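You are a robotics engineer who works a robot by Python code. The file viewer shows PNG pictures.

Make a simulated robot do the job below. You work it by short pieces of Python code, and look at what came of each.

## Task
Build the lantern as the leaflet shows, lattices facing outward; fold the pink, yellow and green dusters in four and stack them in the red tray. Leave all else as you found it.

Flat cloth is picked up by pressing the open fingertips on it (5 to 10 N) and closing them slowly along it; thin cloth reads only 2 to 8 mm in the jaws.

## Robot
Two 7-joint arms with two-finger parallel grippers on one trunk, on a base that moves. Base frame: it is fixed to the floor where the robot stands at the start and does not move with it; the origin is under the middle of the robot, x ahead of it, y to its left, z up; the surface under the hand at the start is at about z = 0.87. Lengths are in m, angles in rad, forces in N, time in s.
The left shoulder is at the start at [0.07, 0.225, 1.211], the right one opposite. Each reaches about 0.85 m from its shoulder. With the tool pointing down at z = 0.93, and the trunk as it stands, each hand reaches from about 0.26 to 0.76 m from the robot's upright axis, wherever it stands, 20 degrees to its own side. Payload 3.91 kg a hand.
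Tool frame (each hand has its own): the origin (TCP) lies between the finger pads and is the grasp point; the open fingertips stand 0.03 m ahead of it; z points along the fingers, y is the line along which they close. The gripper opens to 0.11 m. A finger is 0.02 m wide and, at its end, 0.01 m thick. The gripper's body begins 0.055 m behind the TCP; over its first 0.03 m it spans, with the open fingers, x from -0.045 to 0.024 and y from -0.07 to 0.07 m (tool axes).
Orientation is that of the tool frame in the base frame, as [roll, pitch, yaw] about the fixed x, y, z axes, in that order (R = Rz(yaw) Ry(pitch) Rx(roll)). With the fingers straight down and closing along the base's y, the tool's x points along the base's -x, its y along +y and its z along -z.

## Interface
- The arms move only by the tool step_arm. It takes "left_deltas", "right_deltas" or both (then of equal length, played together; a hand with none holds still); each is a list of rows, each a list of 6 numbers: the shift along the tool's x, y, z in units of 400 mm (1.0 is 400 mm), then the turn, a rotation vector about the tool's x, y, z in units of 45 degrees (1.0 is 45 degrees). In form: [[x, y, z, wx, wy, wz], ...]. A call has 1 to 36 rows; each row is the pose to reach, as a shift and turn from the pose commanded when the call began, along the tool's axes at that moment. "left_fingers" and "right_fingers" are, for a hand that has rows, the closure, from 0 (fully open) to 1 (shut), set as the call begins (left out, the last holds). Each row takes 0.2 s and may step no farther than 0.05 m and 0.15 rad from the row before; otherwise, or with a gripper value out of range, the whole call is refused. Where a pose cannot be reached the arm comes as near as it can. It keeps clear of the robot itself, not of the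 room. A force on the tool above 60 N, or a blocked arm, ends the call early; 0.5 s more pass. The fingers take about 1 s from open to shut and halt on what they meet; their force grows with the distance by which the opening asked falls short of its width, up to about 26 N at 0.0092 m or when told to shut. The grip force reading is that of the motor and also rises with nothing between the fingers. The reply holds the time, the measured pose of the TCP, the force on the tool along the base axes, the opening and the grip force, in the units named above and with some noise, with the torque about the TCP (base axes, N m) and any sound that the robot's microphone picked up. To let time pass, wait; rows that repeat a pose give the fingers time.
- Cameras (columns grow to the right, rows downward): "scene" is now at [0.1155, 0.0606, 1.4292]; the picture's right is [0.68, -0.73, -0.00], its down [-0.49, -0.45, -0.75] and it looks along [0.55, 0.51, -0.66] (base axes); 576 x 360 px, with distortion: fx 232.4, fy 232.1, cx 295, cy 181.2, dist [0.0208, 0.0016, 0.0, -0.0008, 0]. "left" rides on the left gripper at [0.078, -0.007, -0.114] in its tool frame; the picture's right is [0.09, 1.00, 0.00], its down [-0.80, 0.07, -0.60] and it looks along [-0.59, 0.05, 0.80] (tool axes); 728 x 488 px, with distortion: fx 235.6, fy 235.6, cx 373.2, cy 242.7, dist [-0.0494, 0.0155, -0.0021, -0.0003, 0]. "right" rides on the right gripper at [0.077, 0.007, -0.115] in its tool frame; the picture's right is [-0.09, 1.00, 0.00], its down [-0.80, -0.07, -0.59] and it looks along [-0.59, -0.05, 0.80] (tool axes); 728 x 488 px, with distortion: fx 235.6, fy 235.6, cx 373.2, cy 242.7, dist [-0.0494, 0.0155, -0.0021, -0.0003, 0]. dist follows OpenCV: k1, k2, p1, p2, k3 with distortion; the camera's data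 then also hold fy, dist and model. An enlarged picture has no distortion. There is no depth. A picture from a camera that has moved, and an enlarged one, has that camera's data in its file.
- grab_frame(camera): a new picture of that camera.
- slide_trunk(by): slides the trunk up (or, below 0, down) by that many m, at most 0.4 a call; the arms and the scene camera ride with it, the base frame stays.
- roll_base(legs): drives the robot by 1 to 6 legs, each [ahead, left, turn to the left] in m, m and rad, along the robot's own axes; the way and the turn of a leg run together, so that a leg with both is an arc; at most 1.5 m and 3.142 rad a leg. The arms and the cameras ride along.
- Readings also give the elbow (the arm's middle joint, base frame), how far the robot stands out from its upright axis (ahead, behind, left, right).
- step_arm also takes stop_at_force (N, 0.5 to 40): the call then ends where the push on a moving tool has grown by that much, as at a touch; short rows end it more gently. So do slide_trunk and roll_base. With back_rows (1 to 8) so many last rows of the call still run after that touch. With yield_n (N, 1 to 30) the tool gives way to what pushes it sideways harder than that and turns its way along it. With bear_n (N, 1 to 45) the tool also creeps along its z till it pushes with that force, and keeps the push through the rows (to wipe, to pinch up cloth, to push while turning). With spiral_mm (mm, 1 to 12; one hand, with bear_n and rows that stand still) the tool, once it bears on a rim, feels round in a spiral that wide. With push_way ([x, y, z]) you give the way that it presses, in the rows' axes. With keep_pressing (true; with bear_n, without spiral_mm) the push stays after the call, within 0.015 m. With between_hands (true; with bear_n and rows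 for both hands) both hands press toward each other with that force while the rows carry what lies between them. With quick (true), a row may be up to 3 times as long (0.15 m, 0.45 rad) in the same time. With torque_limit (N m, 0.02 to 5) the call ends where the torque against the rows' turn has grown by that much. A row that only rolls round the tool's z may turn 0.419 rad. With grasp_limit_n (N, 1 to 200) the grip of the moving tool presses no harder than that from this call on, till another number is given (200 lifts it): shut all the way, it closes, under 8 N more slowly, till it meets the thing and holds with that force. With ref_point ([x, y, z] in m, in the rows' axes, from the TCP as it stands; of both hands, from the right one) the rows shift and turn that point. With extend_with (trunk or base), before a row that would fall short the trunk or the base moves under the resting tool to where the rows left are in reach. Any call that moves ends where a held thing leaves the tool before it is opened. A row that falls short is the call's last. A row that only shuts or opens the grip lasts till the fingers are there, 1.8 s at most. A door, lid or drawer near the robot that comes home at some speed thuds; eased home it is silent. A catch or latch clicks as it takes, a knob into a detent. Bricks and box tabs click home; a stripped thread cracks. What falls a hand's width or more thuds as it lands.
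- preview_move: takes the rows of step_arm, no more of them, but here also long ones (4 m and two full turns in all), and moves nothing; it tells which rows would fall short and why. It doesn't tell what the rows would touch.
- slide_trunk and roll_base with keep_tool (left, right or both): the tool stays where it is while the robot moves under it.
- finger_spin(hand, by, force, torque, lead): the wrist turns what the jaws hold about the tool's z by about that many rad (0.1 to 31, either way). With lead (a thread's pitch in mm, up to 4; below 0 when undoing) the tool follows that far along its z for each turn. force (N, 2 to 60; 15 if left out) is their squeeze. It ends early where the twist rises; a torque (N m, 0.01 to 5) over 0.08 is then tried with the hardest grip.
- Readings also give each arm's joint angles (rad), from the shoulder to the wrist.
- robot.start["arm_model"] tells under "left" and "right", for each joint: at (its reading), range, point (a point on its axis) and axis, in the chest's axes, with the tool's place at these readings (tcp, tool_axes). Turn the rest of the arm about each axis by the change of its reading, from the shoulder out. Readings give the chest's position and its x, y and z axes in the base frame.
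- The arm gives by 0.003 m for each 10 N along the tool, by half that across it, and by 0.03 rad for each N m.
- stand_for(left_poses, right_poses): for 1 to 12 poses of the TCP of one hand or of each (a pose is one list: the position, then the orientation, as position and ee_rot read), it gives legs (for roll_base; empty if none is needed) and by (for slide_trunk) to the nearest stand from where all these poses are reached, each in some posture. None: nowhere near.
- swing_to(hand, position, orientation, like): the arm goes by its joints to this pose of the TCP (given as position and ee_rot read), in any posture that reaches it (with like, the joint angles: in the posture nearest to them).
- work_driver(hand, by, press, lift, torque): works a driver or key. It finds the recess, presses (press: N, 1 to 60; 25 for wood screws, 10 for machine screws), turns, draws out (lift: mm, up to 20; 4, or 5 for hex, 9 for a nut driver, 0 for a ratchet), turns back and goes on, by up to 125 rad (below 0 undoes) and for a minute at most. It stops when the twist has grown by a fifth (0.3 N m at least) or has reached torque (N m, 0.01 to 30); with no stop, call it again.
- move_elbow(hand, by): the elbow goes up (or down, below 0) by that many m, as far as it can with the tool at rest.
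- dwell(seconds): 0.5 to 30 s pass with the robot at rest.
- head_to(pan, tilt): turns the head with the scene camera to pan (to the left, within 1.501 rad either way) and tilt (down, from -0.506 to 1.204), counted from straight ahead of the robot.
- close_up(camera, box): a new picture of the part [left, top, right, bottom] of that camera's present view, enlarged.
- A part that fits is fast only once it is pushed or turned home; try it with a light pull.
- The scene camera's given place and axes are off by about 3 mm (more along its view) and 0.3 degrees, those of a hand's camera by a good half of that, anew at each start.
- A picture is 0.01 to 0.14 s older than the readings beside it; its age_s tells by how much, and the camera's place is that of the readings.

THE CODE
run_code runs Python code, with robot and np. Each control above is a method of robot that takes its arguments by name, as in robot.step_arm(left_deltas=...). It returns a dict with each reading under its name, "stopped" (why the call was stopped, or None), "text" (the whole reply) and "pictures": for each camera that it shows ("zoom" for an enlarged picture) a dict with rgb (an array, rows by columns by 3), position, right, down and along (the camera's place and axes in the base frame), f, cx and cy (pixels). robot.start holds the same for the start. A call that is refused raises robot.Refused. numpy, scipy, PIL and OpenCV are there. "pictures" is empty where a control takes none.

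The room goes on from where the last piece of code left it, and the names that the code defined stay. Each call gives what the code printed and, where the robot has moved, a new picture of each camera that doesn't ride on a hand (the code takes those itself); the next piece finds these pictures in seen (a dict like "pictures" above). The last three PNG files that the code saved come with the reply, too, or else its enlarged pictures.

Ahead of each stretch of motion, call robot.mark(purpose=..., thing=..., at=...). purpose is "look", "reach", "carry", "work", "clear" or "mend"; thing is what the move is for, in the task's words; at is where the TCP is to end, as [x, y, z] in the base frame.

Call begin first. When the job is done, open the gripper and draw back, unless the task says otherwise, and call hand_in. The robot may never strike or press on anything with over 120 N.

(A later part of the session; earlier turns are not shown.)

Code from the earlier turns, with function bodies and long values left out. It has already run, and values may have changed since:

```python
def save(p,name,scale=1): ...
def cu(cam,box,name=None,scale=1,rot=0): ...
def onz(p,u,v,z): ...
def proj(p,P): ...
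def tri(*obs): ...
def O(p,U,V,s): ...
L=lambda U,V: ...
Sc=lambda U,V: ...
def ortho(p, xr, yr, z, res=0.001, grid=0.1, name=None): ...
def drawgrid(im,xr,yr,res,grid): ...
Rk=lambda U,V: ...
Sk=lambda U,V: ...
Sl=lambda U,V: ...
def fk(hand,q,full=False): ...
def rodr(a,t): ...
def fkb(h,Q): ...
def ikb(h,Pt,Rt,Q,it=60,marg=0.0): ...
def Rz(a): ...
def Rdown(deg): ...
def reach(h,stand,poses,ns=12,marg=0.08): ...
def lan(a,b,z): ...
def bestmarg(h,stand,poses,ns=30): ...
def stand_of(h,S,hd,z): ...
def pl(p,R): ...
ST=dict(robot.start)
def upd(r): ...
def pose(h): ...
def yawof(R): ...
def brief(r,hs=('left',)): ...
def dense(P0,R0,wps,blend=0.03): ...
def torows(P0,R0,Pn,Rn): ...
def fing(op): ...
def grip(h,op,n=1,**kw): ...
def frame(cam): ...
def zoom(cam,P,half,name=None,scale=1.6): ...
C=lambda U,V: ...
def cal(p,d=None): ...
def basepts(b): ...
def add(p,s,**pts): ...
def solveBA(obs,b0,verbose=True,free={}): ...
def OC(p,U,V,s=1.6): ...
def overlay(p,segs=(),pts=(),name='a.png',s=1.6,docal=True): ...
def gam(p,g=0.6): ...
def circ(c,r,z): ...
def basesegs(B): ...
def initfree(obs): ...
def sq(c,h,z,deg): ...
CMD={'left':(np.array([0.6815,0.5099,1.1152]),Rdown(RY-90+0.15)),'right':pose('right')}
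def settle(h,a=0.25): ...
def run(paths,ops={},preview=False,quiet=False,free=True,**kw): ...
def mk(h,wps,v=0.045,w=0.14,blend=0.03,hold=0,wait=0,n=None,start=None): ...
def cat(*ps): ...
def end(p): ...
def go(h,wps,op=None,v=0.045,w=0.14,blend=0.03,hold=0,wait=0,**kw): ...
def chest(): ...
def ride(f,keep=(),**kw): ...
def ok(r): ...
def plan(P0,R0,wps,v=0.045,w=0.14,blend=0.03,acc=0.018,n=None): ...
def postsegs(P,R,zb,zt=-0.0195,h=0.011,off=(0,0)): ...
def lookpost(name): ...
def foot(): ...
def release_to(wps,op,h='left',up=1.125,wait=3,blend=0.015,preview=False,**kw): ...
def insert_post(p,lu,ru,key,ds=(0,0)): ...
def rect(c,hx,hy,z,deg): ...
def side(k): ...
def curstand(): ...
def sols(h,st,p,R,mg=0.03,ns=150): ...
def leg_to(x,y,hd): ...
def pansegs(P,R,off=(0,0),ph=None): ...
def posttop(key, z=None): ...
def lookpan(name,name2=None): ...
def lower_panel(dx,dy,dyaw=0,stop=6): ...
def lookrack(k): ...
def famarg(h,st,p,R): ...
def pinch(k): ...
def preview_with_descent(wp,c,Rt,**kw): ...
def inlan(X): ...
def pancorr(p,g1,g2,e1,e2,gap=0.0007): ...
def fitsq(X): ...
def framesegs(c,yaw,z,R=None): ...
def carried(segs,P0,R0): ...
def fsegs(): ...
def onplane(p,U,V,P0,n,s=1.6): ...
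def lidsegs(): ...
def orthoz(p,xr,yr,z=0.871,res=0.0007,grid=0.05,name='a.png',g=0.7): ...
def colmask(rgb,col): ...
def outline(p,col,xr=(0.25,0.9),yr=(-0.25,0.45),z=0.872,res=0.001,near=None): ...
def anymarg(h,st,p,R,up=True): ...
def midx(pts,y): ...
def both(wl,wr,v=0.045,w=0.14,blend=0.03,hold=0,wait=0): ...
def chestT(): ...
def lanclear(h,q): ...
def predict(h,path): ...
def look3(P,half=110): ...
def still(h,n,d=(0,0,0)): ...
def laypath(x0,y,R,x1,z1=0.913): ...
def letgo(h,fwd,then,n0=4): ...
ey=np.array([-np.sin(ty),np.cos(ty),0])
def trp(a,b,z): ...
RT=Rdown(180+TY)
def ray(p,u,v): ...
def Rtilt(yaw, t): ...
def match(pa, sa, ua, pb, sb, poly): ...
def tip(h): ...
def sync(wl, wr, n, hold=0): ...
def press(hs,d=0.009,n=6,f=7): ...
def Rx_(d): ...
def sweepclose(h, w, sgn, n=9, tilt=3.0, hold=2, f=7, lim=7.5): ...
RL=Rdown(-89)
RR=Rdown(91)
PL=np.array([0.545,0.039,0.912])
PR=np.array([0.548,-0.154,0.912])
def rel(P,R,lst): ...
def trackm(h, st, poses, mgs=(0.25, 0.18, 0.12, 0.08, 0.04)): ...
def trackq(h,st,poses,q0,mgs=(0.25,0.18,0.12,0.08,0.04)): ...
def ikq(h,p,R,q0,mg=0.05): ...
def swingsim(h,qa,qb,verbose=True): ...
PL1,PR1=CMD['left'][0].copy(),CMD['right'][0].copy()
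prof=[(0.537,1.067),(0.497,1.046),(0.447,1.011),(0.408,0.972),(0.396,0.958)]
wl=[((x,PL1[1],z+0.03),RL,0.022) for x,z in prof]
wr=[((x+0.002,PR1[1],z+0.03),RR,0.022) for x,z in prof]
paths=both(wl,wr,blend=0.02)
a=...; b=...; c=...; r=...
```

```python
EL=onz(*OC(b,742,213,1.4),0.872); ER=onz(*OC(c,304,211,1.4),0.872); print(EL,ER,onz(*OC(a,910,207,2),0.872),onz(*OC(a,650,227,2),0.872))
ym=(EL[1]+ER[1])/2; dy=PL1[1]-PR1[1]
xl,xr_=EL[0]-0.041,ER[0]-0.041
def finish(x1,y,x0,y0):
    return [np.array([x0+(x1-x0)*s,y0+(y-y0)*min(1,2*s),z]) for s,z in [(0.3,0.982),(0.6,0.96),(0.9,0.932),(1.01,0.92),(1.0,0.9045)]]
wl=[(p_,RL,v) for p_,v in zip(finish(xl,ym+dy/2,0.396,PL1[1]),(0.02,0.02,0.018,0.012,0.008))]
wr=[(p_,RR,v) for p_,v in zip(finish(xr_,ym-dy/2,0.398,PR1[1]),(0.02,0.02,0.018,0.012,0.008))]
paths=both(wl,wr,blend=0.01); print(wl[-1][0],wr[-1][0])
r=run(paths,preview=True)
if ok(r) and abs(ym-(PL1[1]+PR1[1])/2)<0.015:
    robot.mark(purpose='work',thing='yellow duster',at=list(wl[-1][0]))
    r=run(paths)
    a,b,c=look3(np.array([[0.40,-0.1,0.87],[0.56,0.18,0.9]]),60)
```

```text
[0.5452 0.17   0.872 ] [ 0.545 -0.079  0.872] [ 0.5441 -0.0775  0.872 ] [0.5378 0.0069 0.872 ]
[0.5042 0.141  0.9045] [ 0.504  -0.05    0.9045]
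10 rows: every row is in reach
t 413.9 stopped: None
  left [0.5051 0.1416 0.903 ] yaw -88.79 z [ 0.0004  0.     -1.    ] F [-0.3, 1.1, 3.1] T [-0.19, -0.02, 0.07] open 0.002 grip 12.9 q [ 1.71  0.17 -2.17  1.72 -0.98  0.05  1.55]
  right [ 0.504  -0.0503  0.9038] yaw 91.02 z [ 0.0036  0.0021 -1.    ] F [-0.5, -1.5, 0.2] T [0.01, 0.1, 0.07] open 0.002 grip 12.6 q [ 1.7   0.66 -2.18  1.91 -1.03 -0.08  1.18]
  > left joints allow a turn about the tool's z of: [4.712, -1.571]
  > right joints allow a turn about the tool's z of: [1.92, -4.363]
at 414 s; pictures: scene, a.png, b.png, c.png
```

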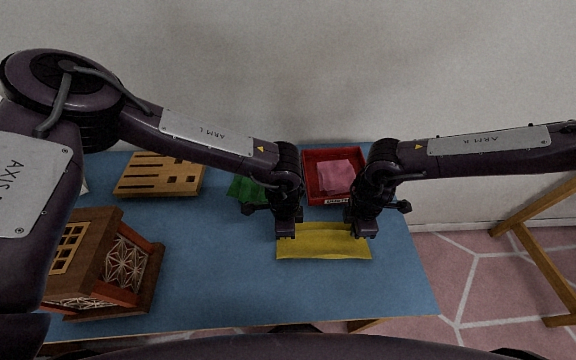

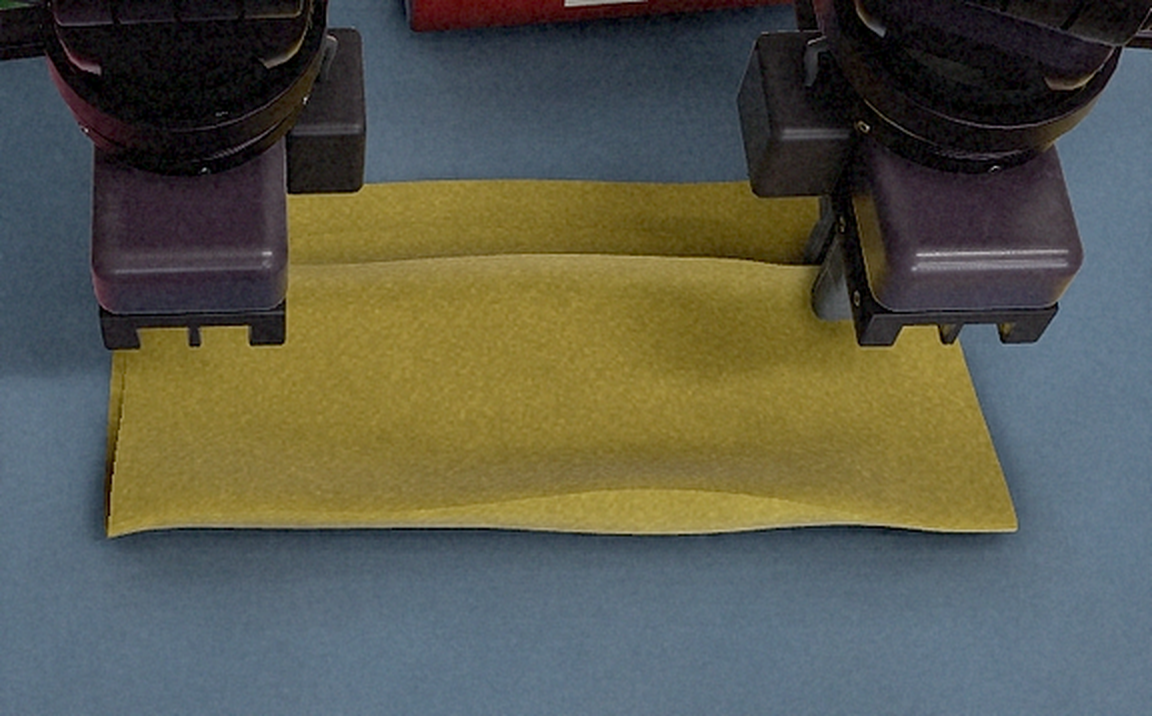

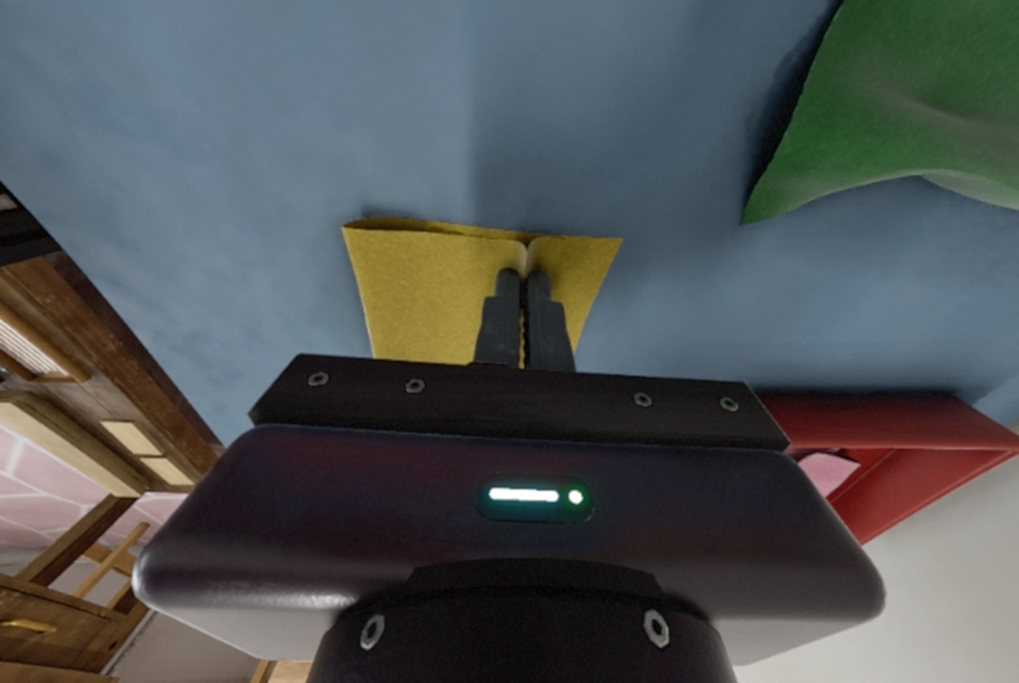

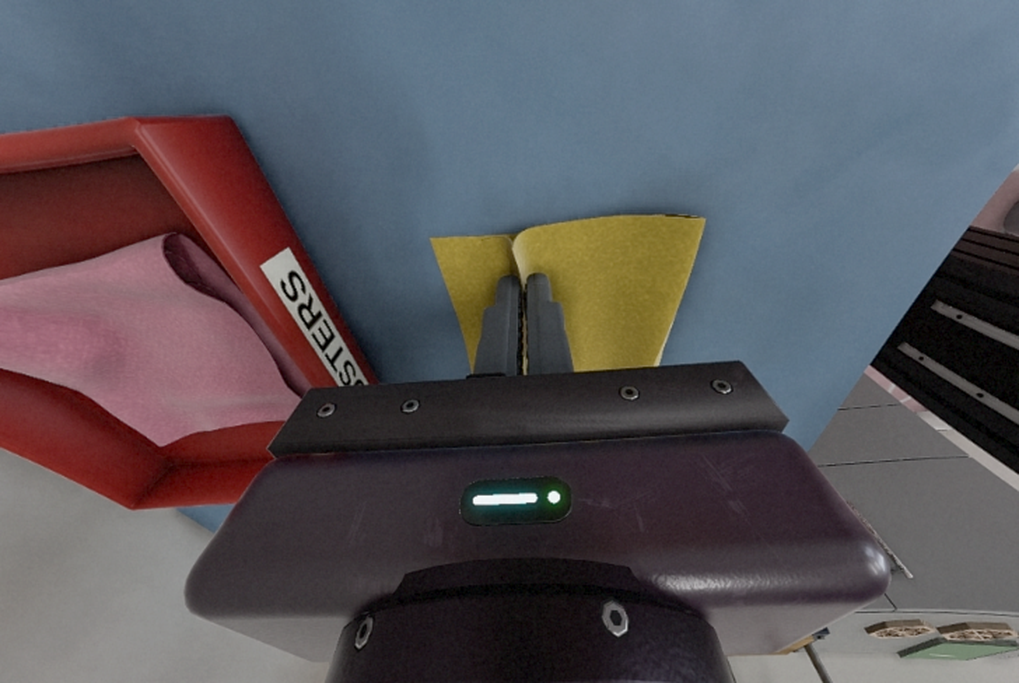

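```python
def spread(h,fwd,then,dz=0.0):
    P,R=CMD[h]; f=np.array(fwd,float)
    a_=(np.array([P+f*t+[0,0,dz] for t in (0.2,0.7,1.0,1.0)]),np.array([R]*4))
    return cat(a_,mk(h,[(P+f+[0,0,0.04],R,0.02)]+then,blend=0.015,start=end(a_)))
paths={'left':spread('left',(0.011,0,0),[((0.54,0.33,1.03),Rdown(-95))],dz=-0.0005),
       'right':spread('right',(0.011,0,0),[((0.495,0.0,0.975),Rdown(140)),((0.485,0.045,0.97),Rdown(180))],dz=-0.001)}
r=run(paths,preview=True); m=predict('left',paths['left'])
if ok(r) and m>0.03:
    robot.mark(purpose='clear',thing='yellow duster',at=[0.54,0.33,1.03])
    r=run(paths,{'left':0.04,'right':0.04},grasp_limit_n=200)
    a,b,c=look3(np.array([[0.40,-0.1,0.87],[0.56,0.18,0.9]]),60)
    _=orthoz(c,(0.38,0.60),(-0.12,0.21),z=0.875,res=0.0003,name='c.png')
```

```text
19 rows: every row is in reach
left predicted q [ 2.13  0.74 -2.31  1.96 -1.11  0.26  1.04] lantern clearance [0.183 0.2   0.15  0.117 0.106 0.091 0.124]
t 418.6 stopped: None
  left [0.5402 0.3299 1.029 ] yaw -94.80 z [ 0.0037  0.0017 -1.    ] F [-0.5, -1.0, 0.0] T [0.38, -0.01, 0.06] open 0.04 grip 0.0 q [ 2.1   0.76 -2.24  1.96 -1.16  0.23  1.05]
  right [0.4841 0.0457 0.9685] yaw 179.71 z [-0.005  -0.0036 -1.    ] F [-1.2, -1.6, -1.0] T [0.15, -0.08, 0.02] open 0.04 grip 0.0 q [ 1.92  0.35 -2.17  1.99 -1.01  0.12 -0.  ]
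  > left joints allow a turn about the tool's z of: [4.014, -1.92]
  > right joints allow a turn about the tool's z of: [3.142, -3.142]
at 419 s; pictures: scene, a.png, b.png, c.png
```

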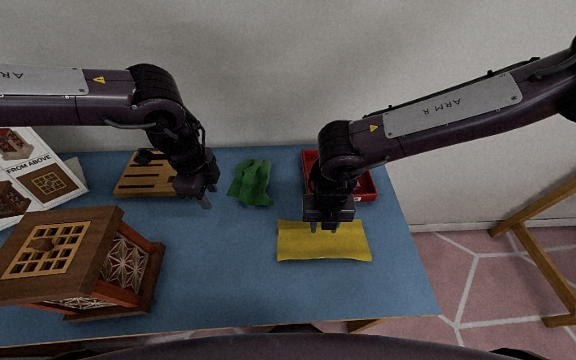

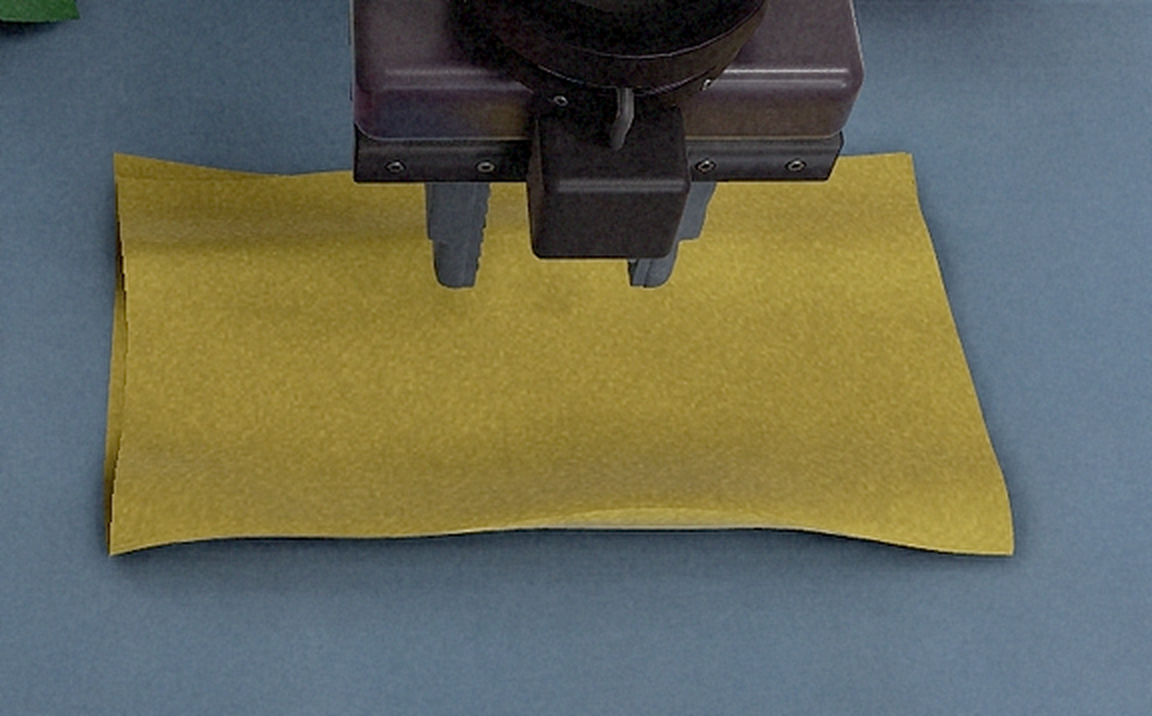

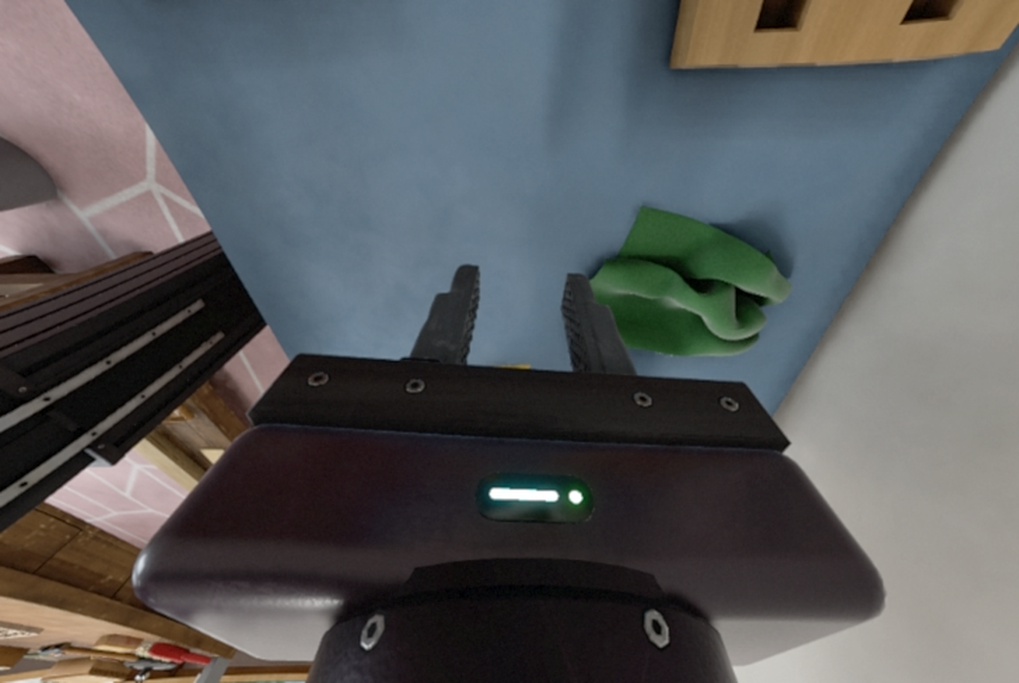

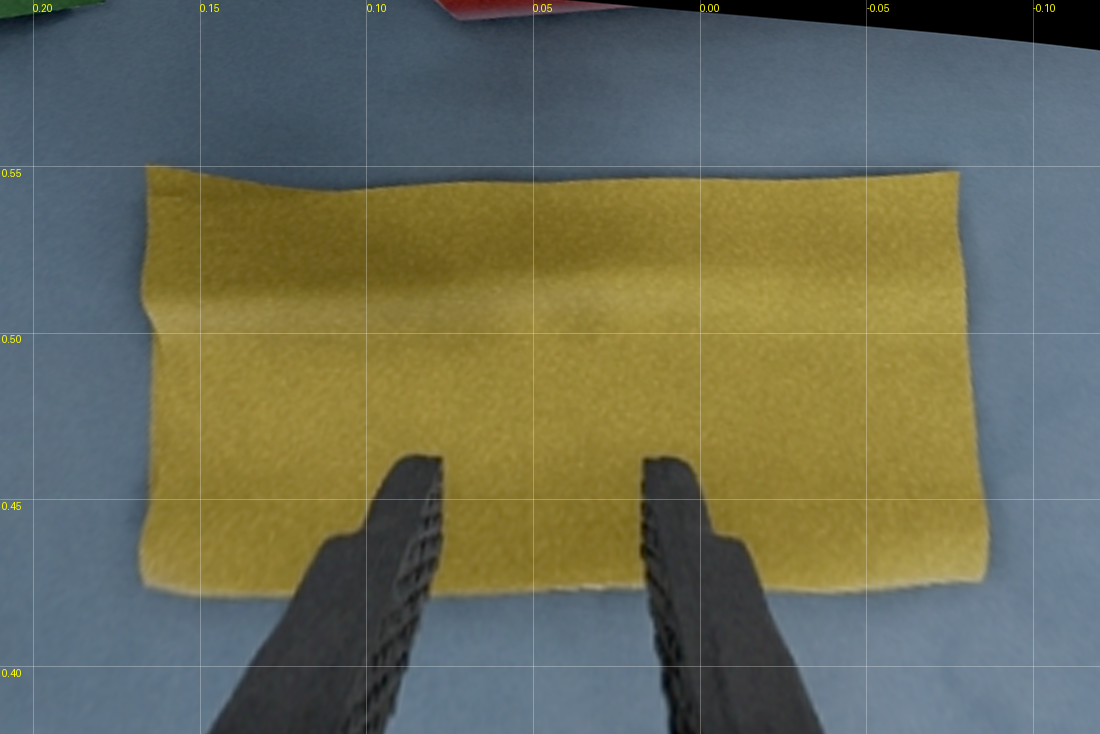

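```python
RR=Rdown(180)
robot.mark(purpose='reach',thing='yellow duster',at=[0.486,0.0435,0.902])
r=go('right',[((0.486,0.0435,0.913),RR,0.015)],op=0.072)
press(['right'],f=9)
r=run({'right':still('right',14)},{'right':0.0},bear_n=9,grasp_limit_n=7.5)
a=zoom('scene',np.array([[0.40,-0.1,0.87],[0.56,0.18,0.9]]),60); save(gam(a,0.7),'a.png',2)
c=cu('right',[200,60,550,295]); save(gam(c,0.6),'c.png',1.4)
```

```text
t 420.1 stopped: None
  right [0.4853 0.0436 0.9117] yaw 180.00 z [-0.002  -0.0056 -1.    ] F [0.8, -2.9, -0.1] T [0.22, 0.06, 0.11] open 0.0722 grip 0.1 q [ 1.79  0.31 -2.24  1.9  -0.94  0.01 -0.06]
  > right joints allow a turn about the tool's z of: [3.142, -3.142]
t 421.5 stopped: None
  right [0.4859 0.0443 0.9016] yaw -179.89 z [ 0.002  -0.0004 -1.    ] F [-0.1, -0.8, 7.1] T [0.13, 0.05, -0.02] open 0.0719 grip 0.1 q [ 1.76  0.31 -2.25  1.88 -0.93 -0.   -0.07]
  > right joints allow a turn about the tool's z of: [3.316, -2.967]
t 429.3 stopped: None
  right [0.4859 0.0433 0.9015] yaw -179.89 z [ 0.002  -0.0036 -1.    ] F [-0.7, -1.2, 9.1] T [-0.17, -0.02, -0.1] open 0.0035 grip 4.8 q [ 1.76  0.31 -2.24  1.88 -0.93 -0.01 -0.07]
  > right joints allow a turn about the tool's z of: [3.316, -2.967]
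at 429 s; pictures: scene, a.png, c.png
```

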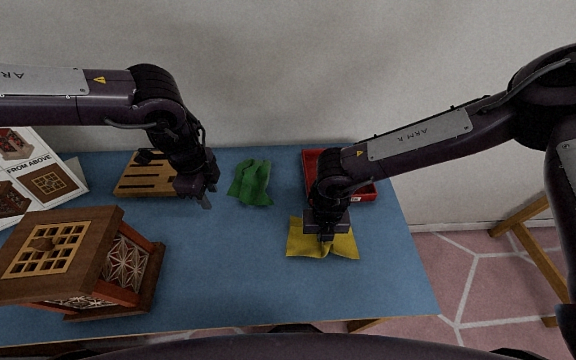

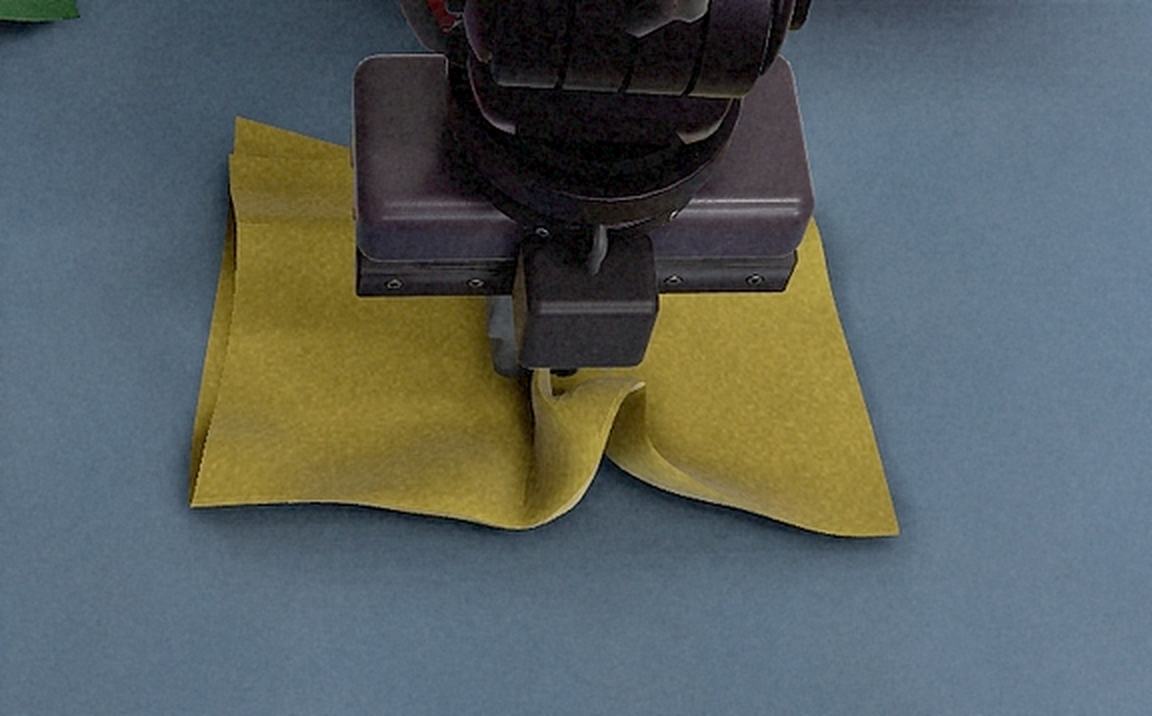

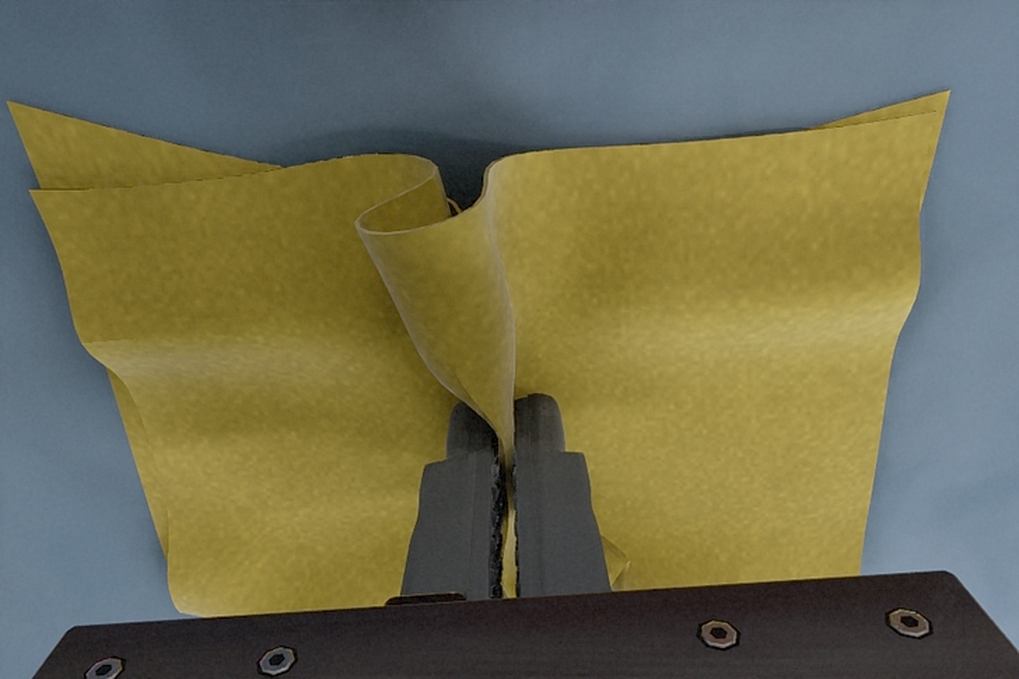

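```python
wps=[((0.486,0.0435,0.95),RR,0.018),((0.49,0.05,1.03),RR,0.02),((0.55,0.13,1.065),Rdown(183),0.03),(trp(0,0.172,1.055),RT,0.025)]
r=go('right',wps,preview=True)
if ok(r):
    robot.mark(purpose='carry',thing='yellow duster',at=list(trp(0,0.172,1.055)))
    r=go('right',wps,op=0.0,grasp_limit_n=14)
    a=zoom('scene',np.array([[0.68,0.05,0.9],[0.7,0.26,1.05]]),40); save(gam(a,0.7),'a.png',2)
    c=frame('right'); save(gam(c,0.6),'c.png',1.4)
```

```text
17 rows: every row is in reach
t 433.8 stopped: None
  right [0.6912 0.1511 1.0516] yaw -175.70 z [ 0.0072 -0.0031 -1.    ] F [-1.0, -0.3, 0.9] T [0.02, -0.03, 0.1] open 0.0026 grip 12.7 q [ 1.88 -0.25 -2.3   0.81 -1.14  0.75 -0.53]
  > right joints allow a turn about the tool's z of: [3.84, -2.793]
at 435 s; pictures: scene, a.png, c.png
```

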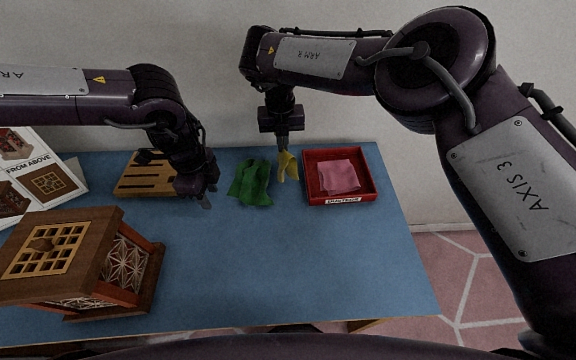

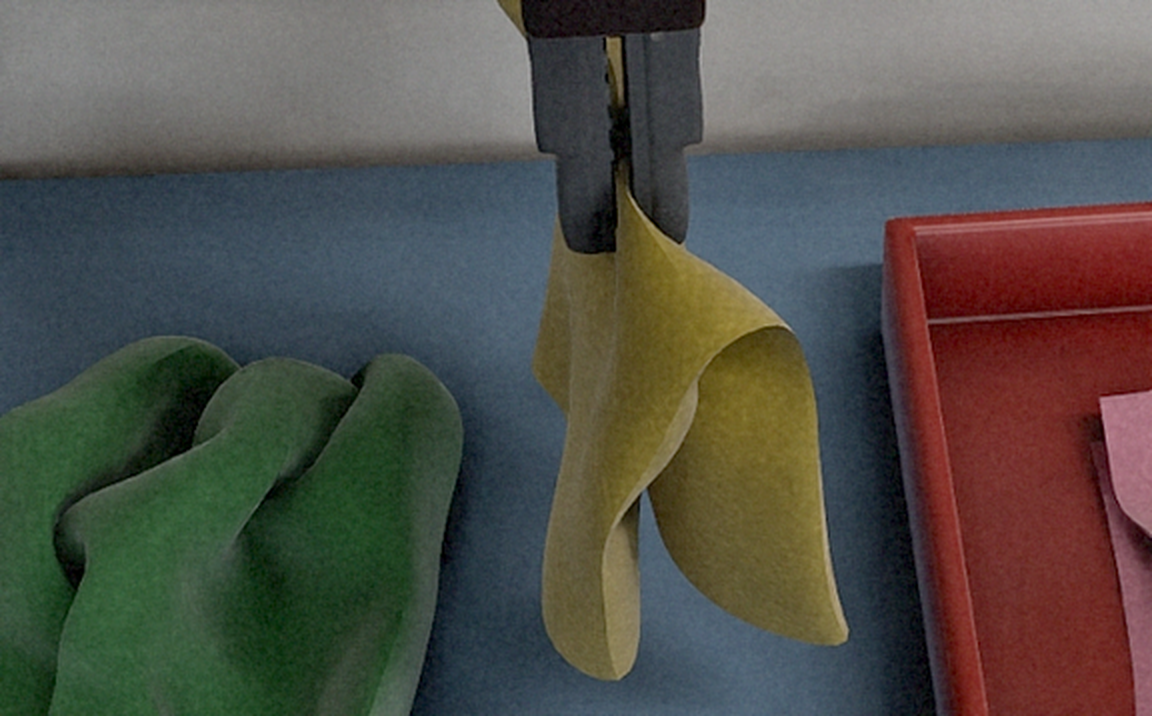

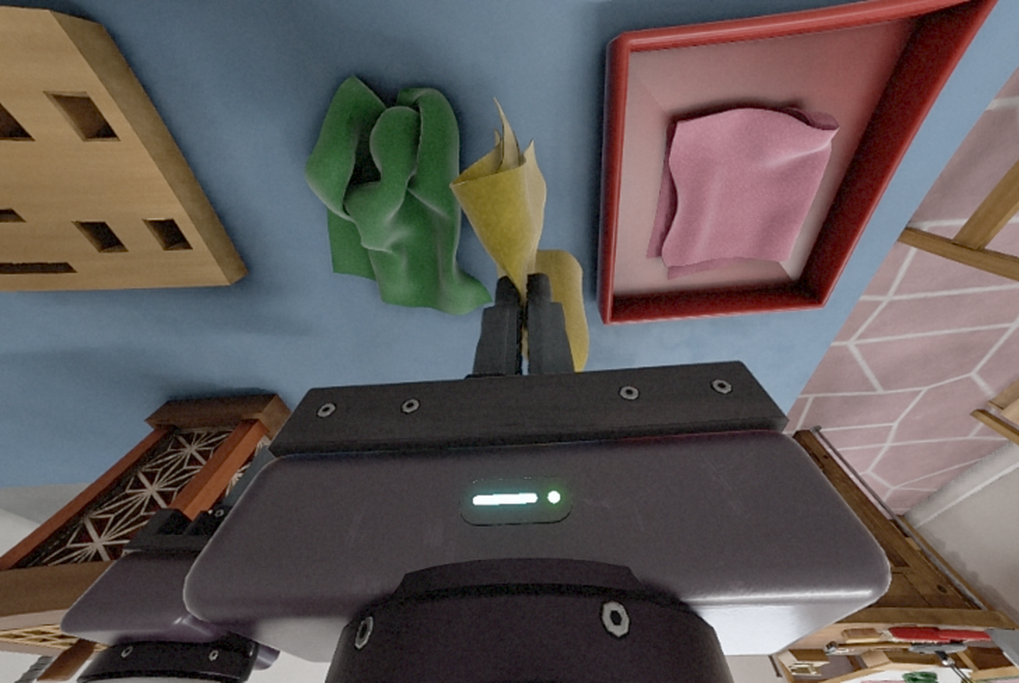

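```python
wps=[(trp(0,0.170,1.014),RT,0.018),(trp(0,0.12,1.004),RT,0.018),(trp(0,0.07,0.984),RT,0.018),(trp(0,0.01,0.96),RT,0.018),(trp(0,-0.028,0.938),RT,0.015),(trp(0,-0.034,0.933),RT,0.01)]
r=go('right',wps,preview=True,blend=0.015)
if ok(r):
    robot.mark(purpose='work',thing='yellow duster',at=list(trp(0,-0.034,0.933)))
    r=go('right',wps,blend=0.015)
    a=zoom('scene',np.array([[0.62,-0.10,0.87],[0.8,0.09,0.92]]),36); save(gam(a,0.7),'a.png',2)
    c=frame('right'); save(gam(c,0.6),'c.png',1.4)
```

```text
16 rows: every row is in reach
t 438.9 stopped: None
  right [ 0.7062 -0.0535  0.9306] yaw -175.70 z [ 0.0019  0.0017 -1.    ] F [-0.5, -1.1, -0.3] T [0.04, -0.03, 0.0] open 0.0026 grip 13.2 q [ 1.64  0.25 -2.19  0.97 -1.08  0.39 -0.86]
  > right joints allow a turn about the tool's z of: [4.189, -2.443]
at 439 s; pictures: scene, a.png, c.png
```

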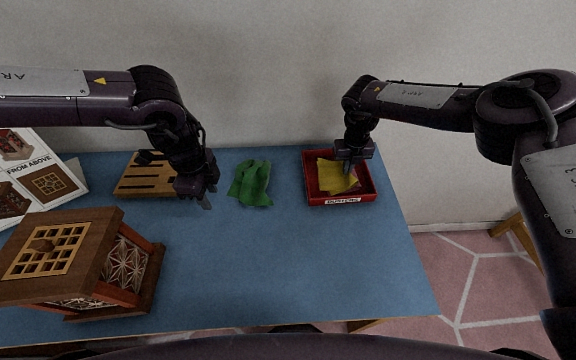

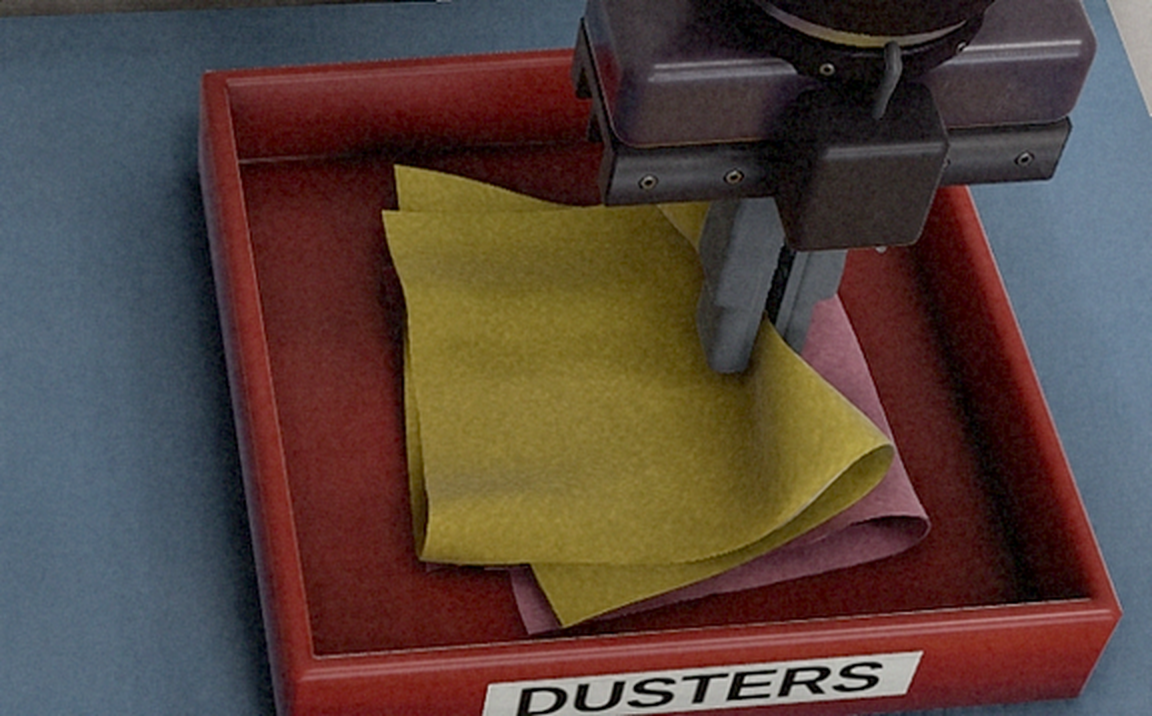

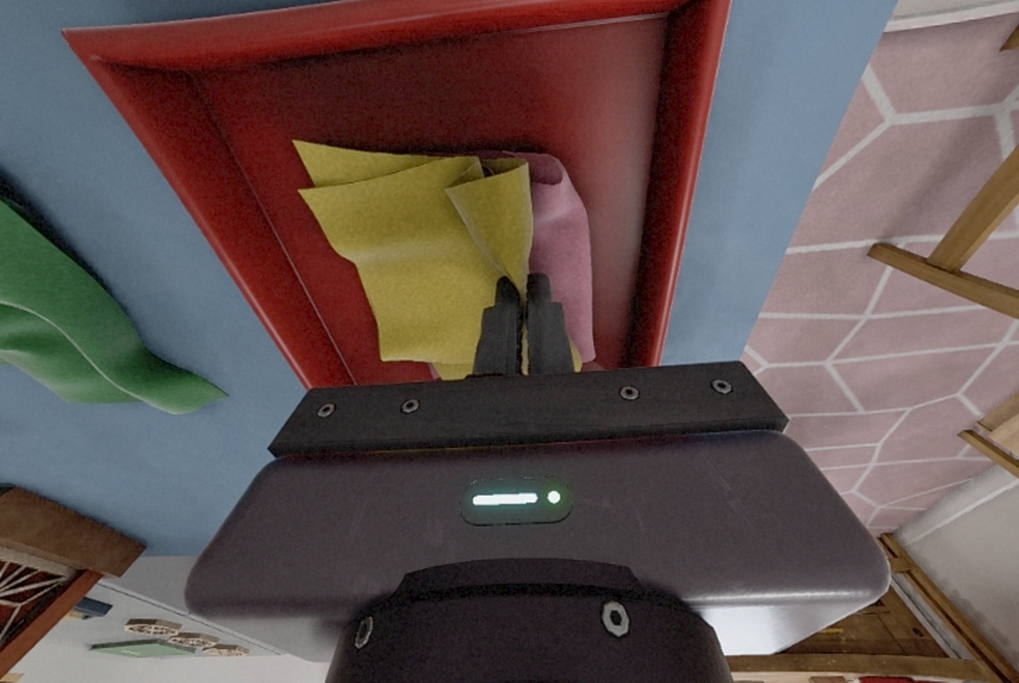

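```python
pth=letgo('right',-0.027*ey+[0,0,0.005],[(trp(-0.02,-0.045,1.04),RT,0.035)])
robot.mark(purpose='clear',thing='yellow duster',at=list(trp(-0.02,-0.045,1.04)))
r=run({'right':pth},{'right':0.03},grasp_limit_n=200)
a=zoom('scene',np.array([[0.62,-0.10,0.87],[0.8,0.09,0.92]]),36); save(gam(a,0.7),'a.png',2)
c=frame('right'); save(gam(c,0.6),'b.png',1.4)
_=orthoz(c,(0.58,0.83),(-0.145,0.105),z=0.892,res=0.0003,name='c.png')
```

```text
t 441.7 stopped: None
  right [ 0.6877 -0.0664  1.0387] yaw -175.70 z [-0.0001  0.0016 -1.    ] F [0.1, -1.6, 0.4] T [0.04, 0.1, -0.08] open 0.0296 grip 0.1 q [ 1.87  0.39 -2.12  1.21 -1.25  0.41 -0.84]
  > right joints allow a turn about the tool's z of: [3.84, -2.443]
at 442 s; pictures: scene, a.png, b.png, c.png
```

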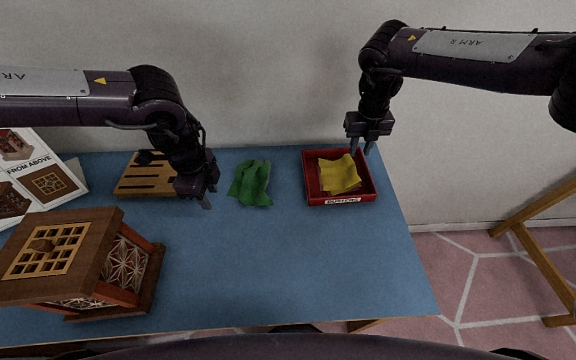

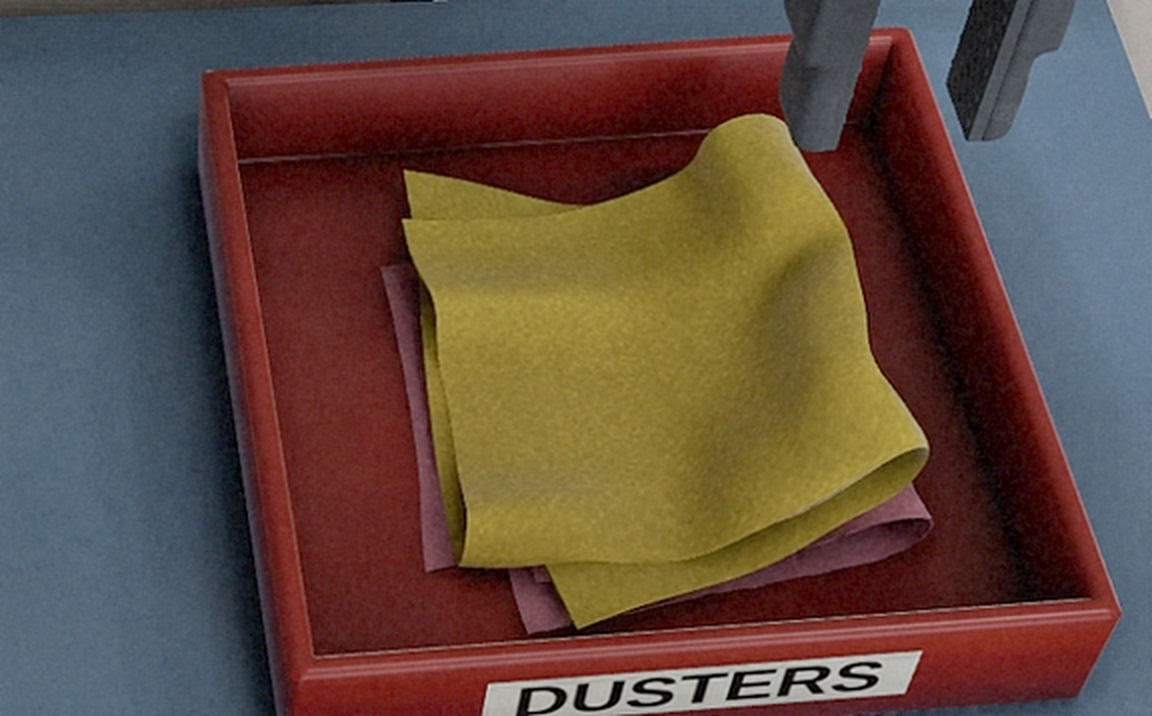

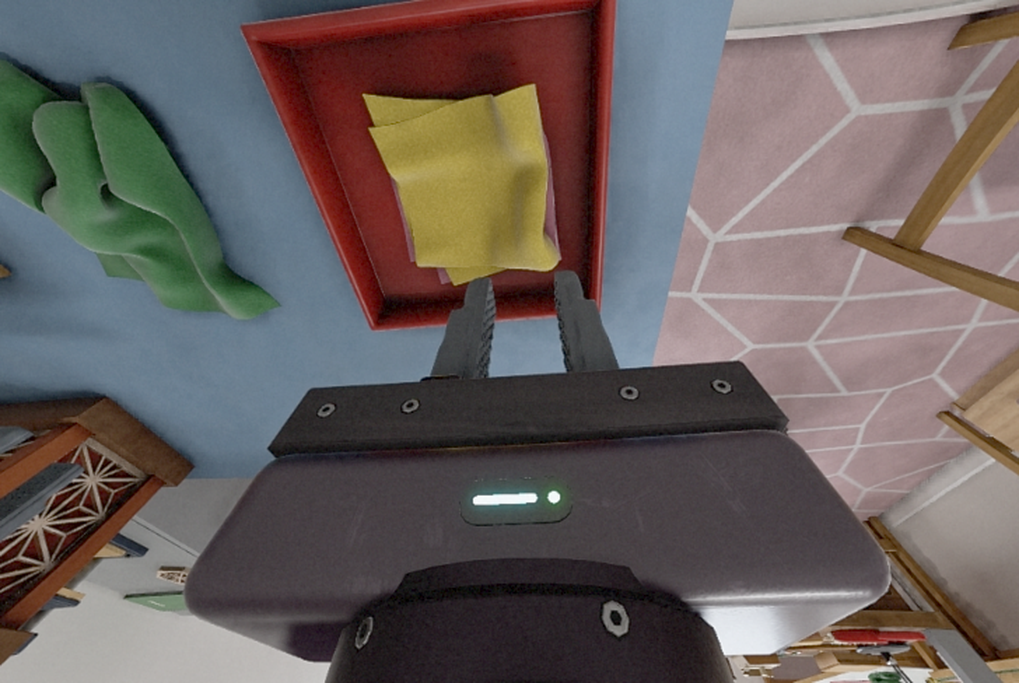

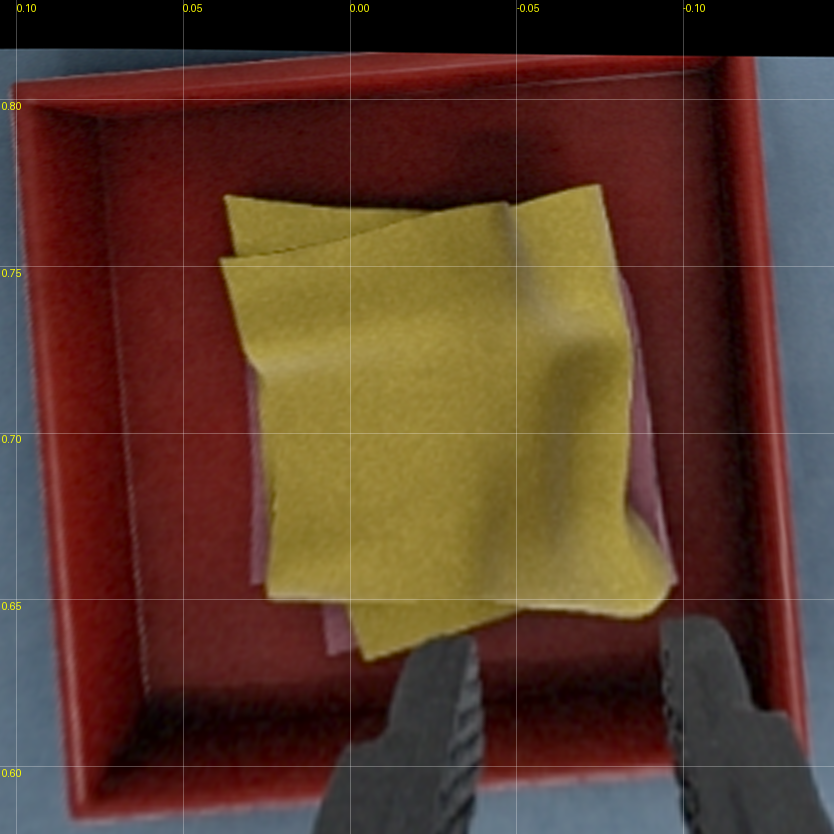

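```python
for s_,c_ in [((405,170),(363,93)),((403,219),(368,128)),((463,567),(415,265)),((580,628),(455,284)),((928,452),(558,262)),((745,115),(497,95))]:
    print(s_,tri(OC(a,*s_,2),OC(c,*c_,1.4)))
g=zoom('scene',np.array([[0.58,0.18,0.87],[0.8,0.35,0.9]]),32); save(gam(g,0.6),'a.png',2)
gl=zoom('left',np.array([[0.58,0.18,0.87],[0.8,0.35,0.9],[0.62,0.35,0.87]]),90); save(gam(gl,0.6),'b.png',1.5)
_=orthoz(g,(0.56,0.82),(0.15,0.37),z=0.873,res=0.0003,grid=0.02,name='c.png',g=0.6)
```

```text
(405, 170) (array([0.7717, 0.035 , 0.8971]), [5.9515440143184684e-05, 5.9515440142991696e-05])
(403, 219) (array([0.7526, 0.0369, 0.8976]), [8.193786383943085e-05, 8.193786383940087e-05])
(463, 567) (array([0.6461, 0.0288, 0.8808]), [0.0017419177983643483, 0.001741917798364247])
(580, 628) (array([ 0.6267, -0.0022,  0.879 ]), [0.00039379475397515574, 0.00039379475397520876])
(928, 452) (array([ 0.6605, -0.0928,  0.9091]), [0.0011157453841863874, 0.0011157453841863728])
(745, 115) (array([ 0.7678, -0.0547,  0.9239]), [0.002312975515672422, 0.002312975515672491])
at 442 s; pictures: a.png, b.png, c.png
```

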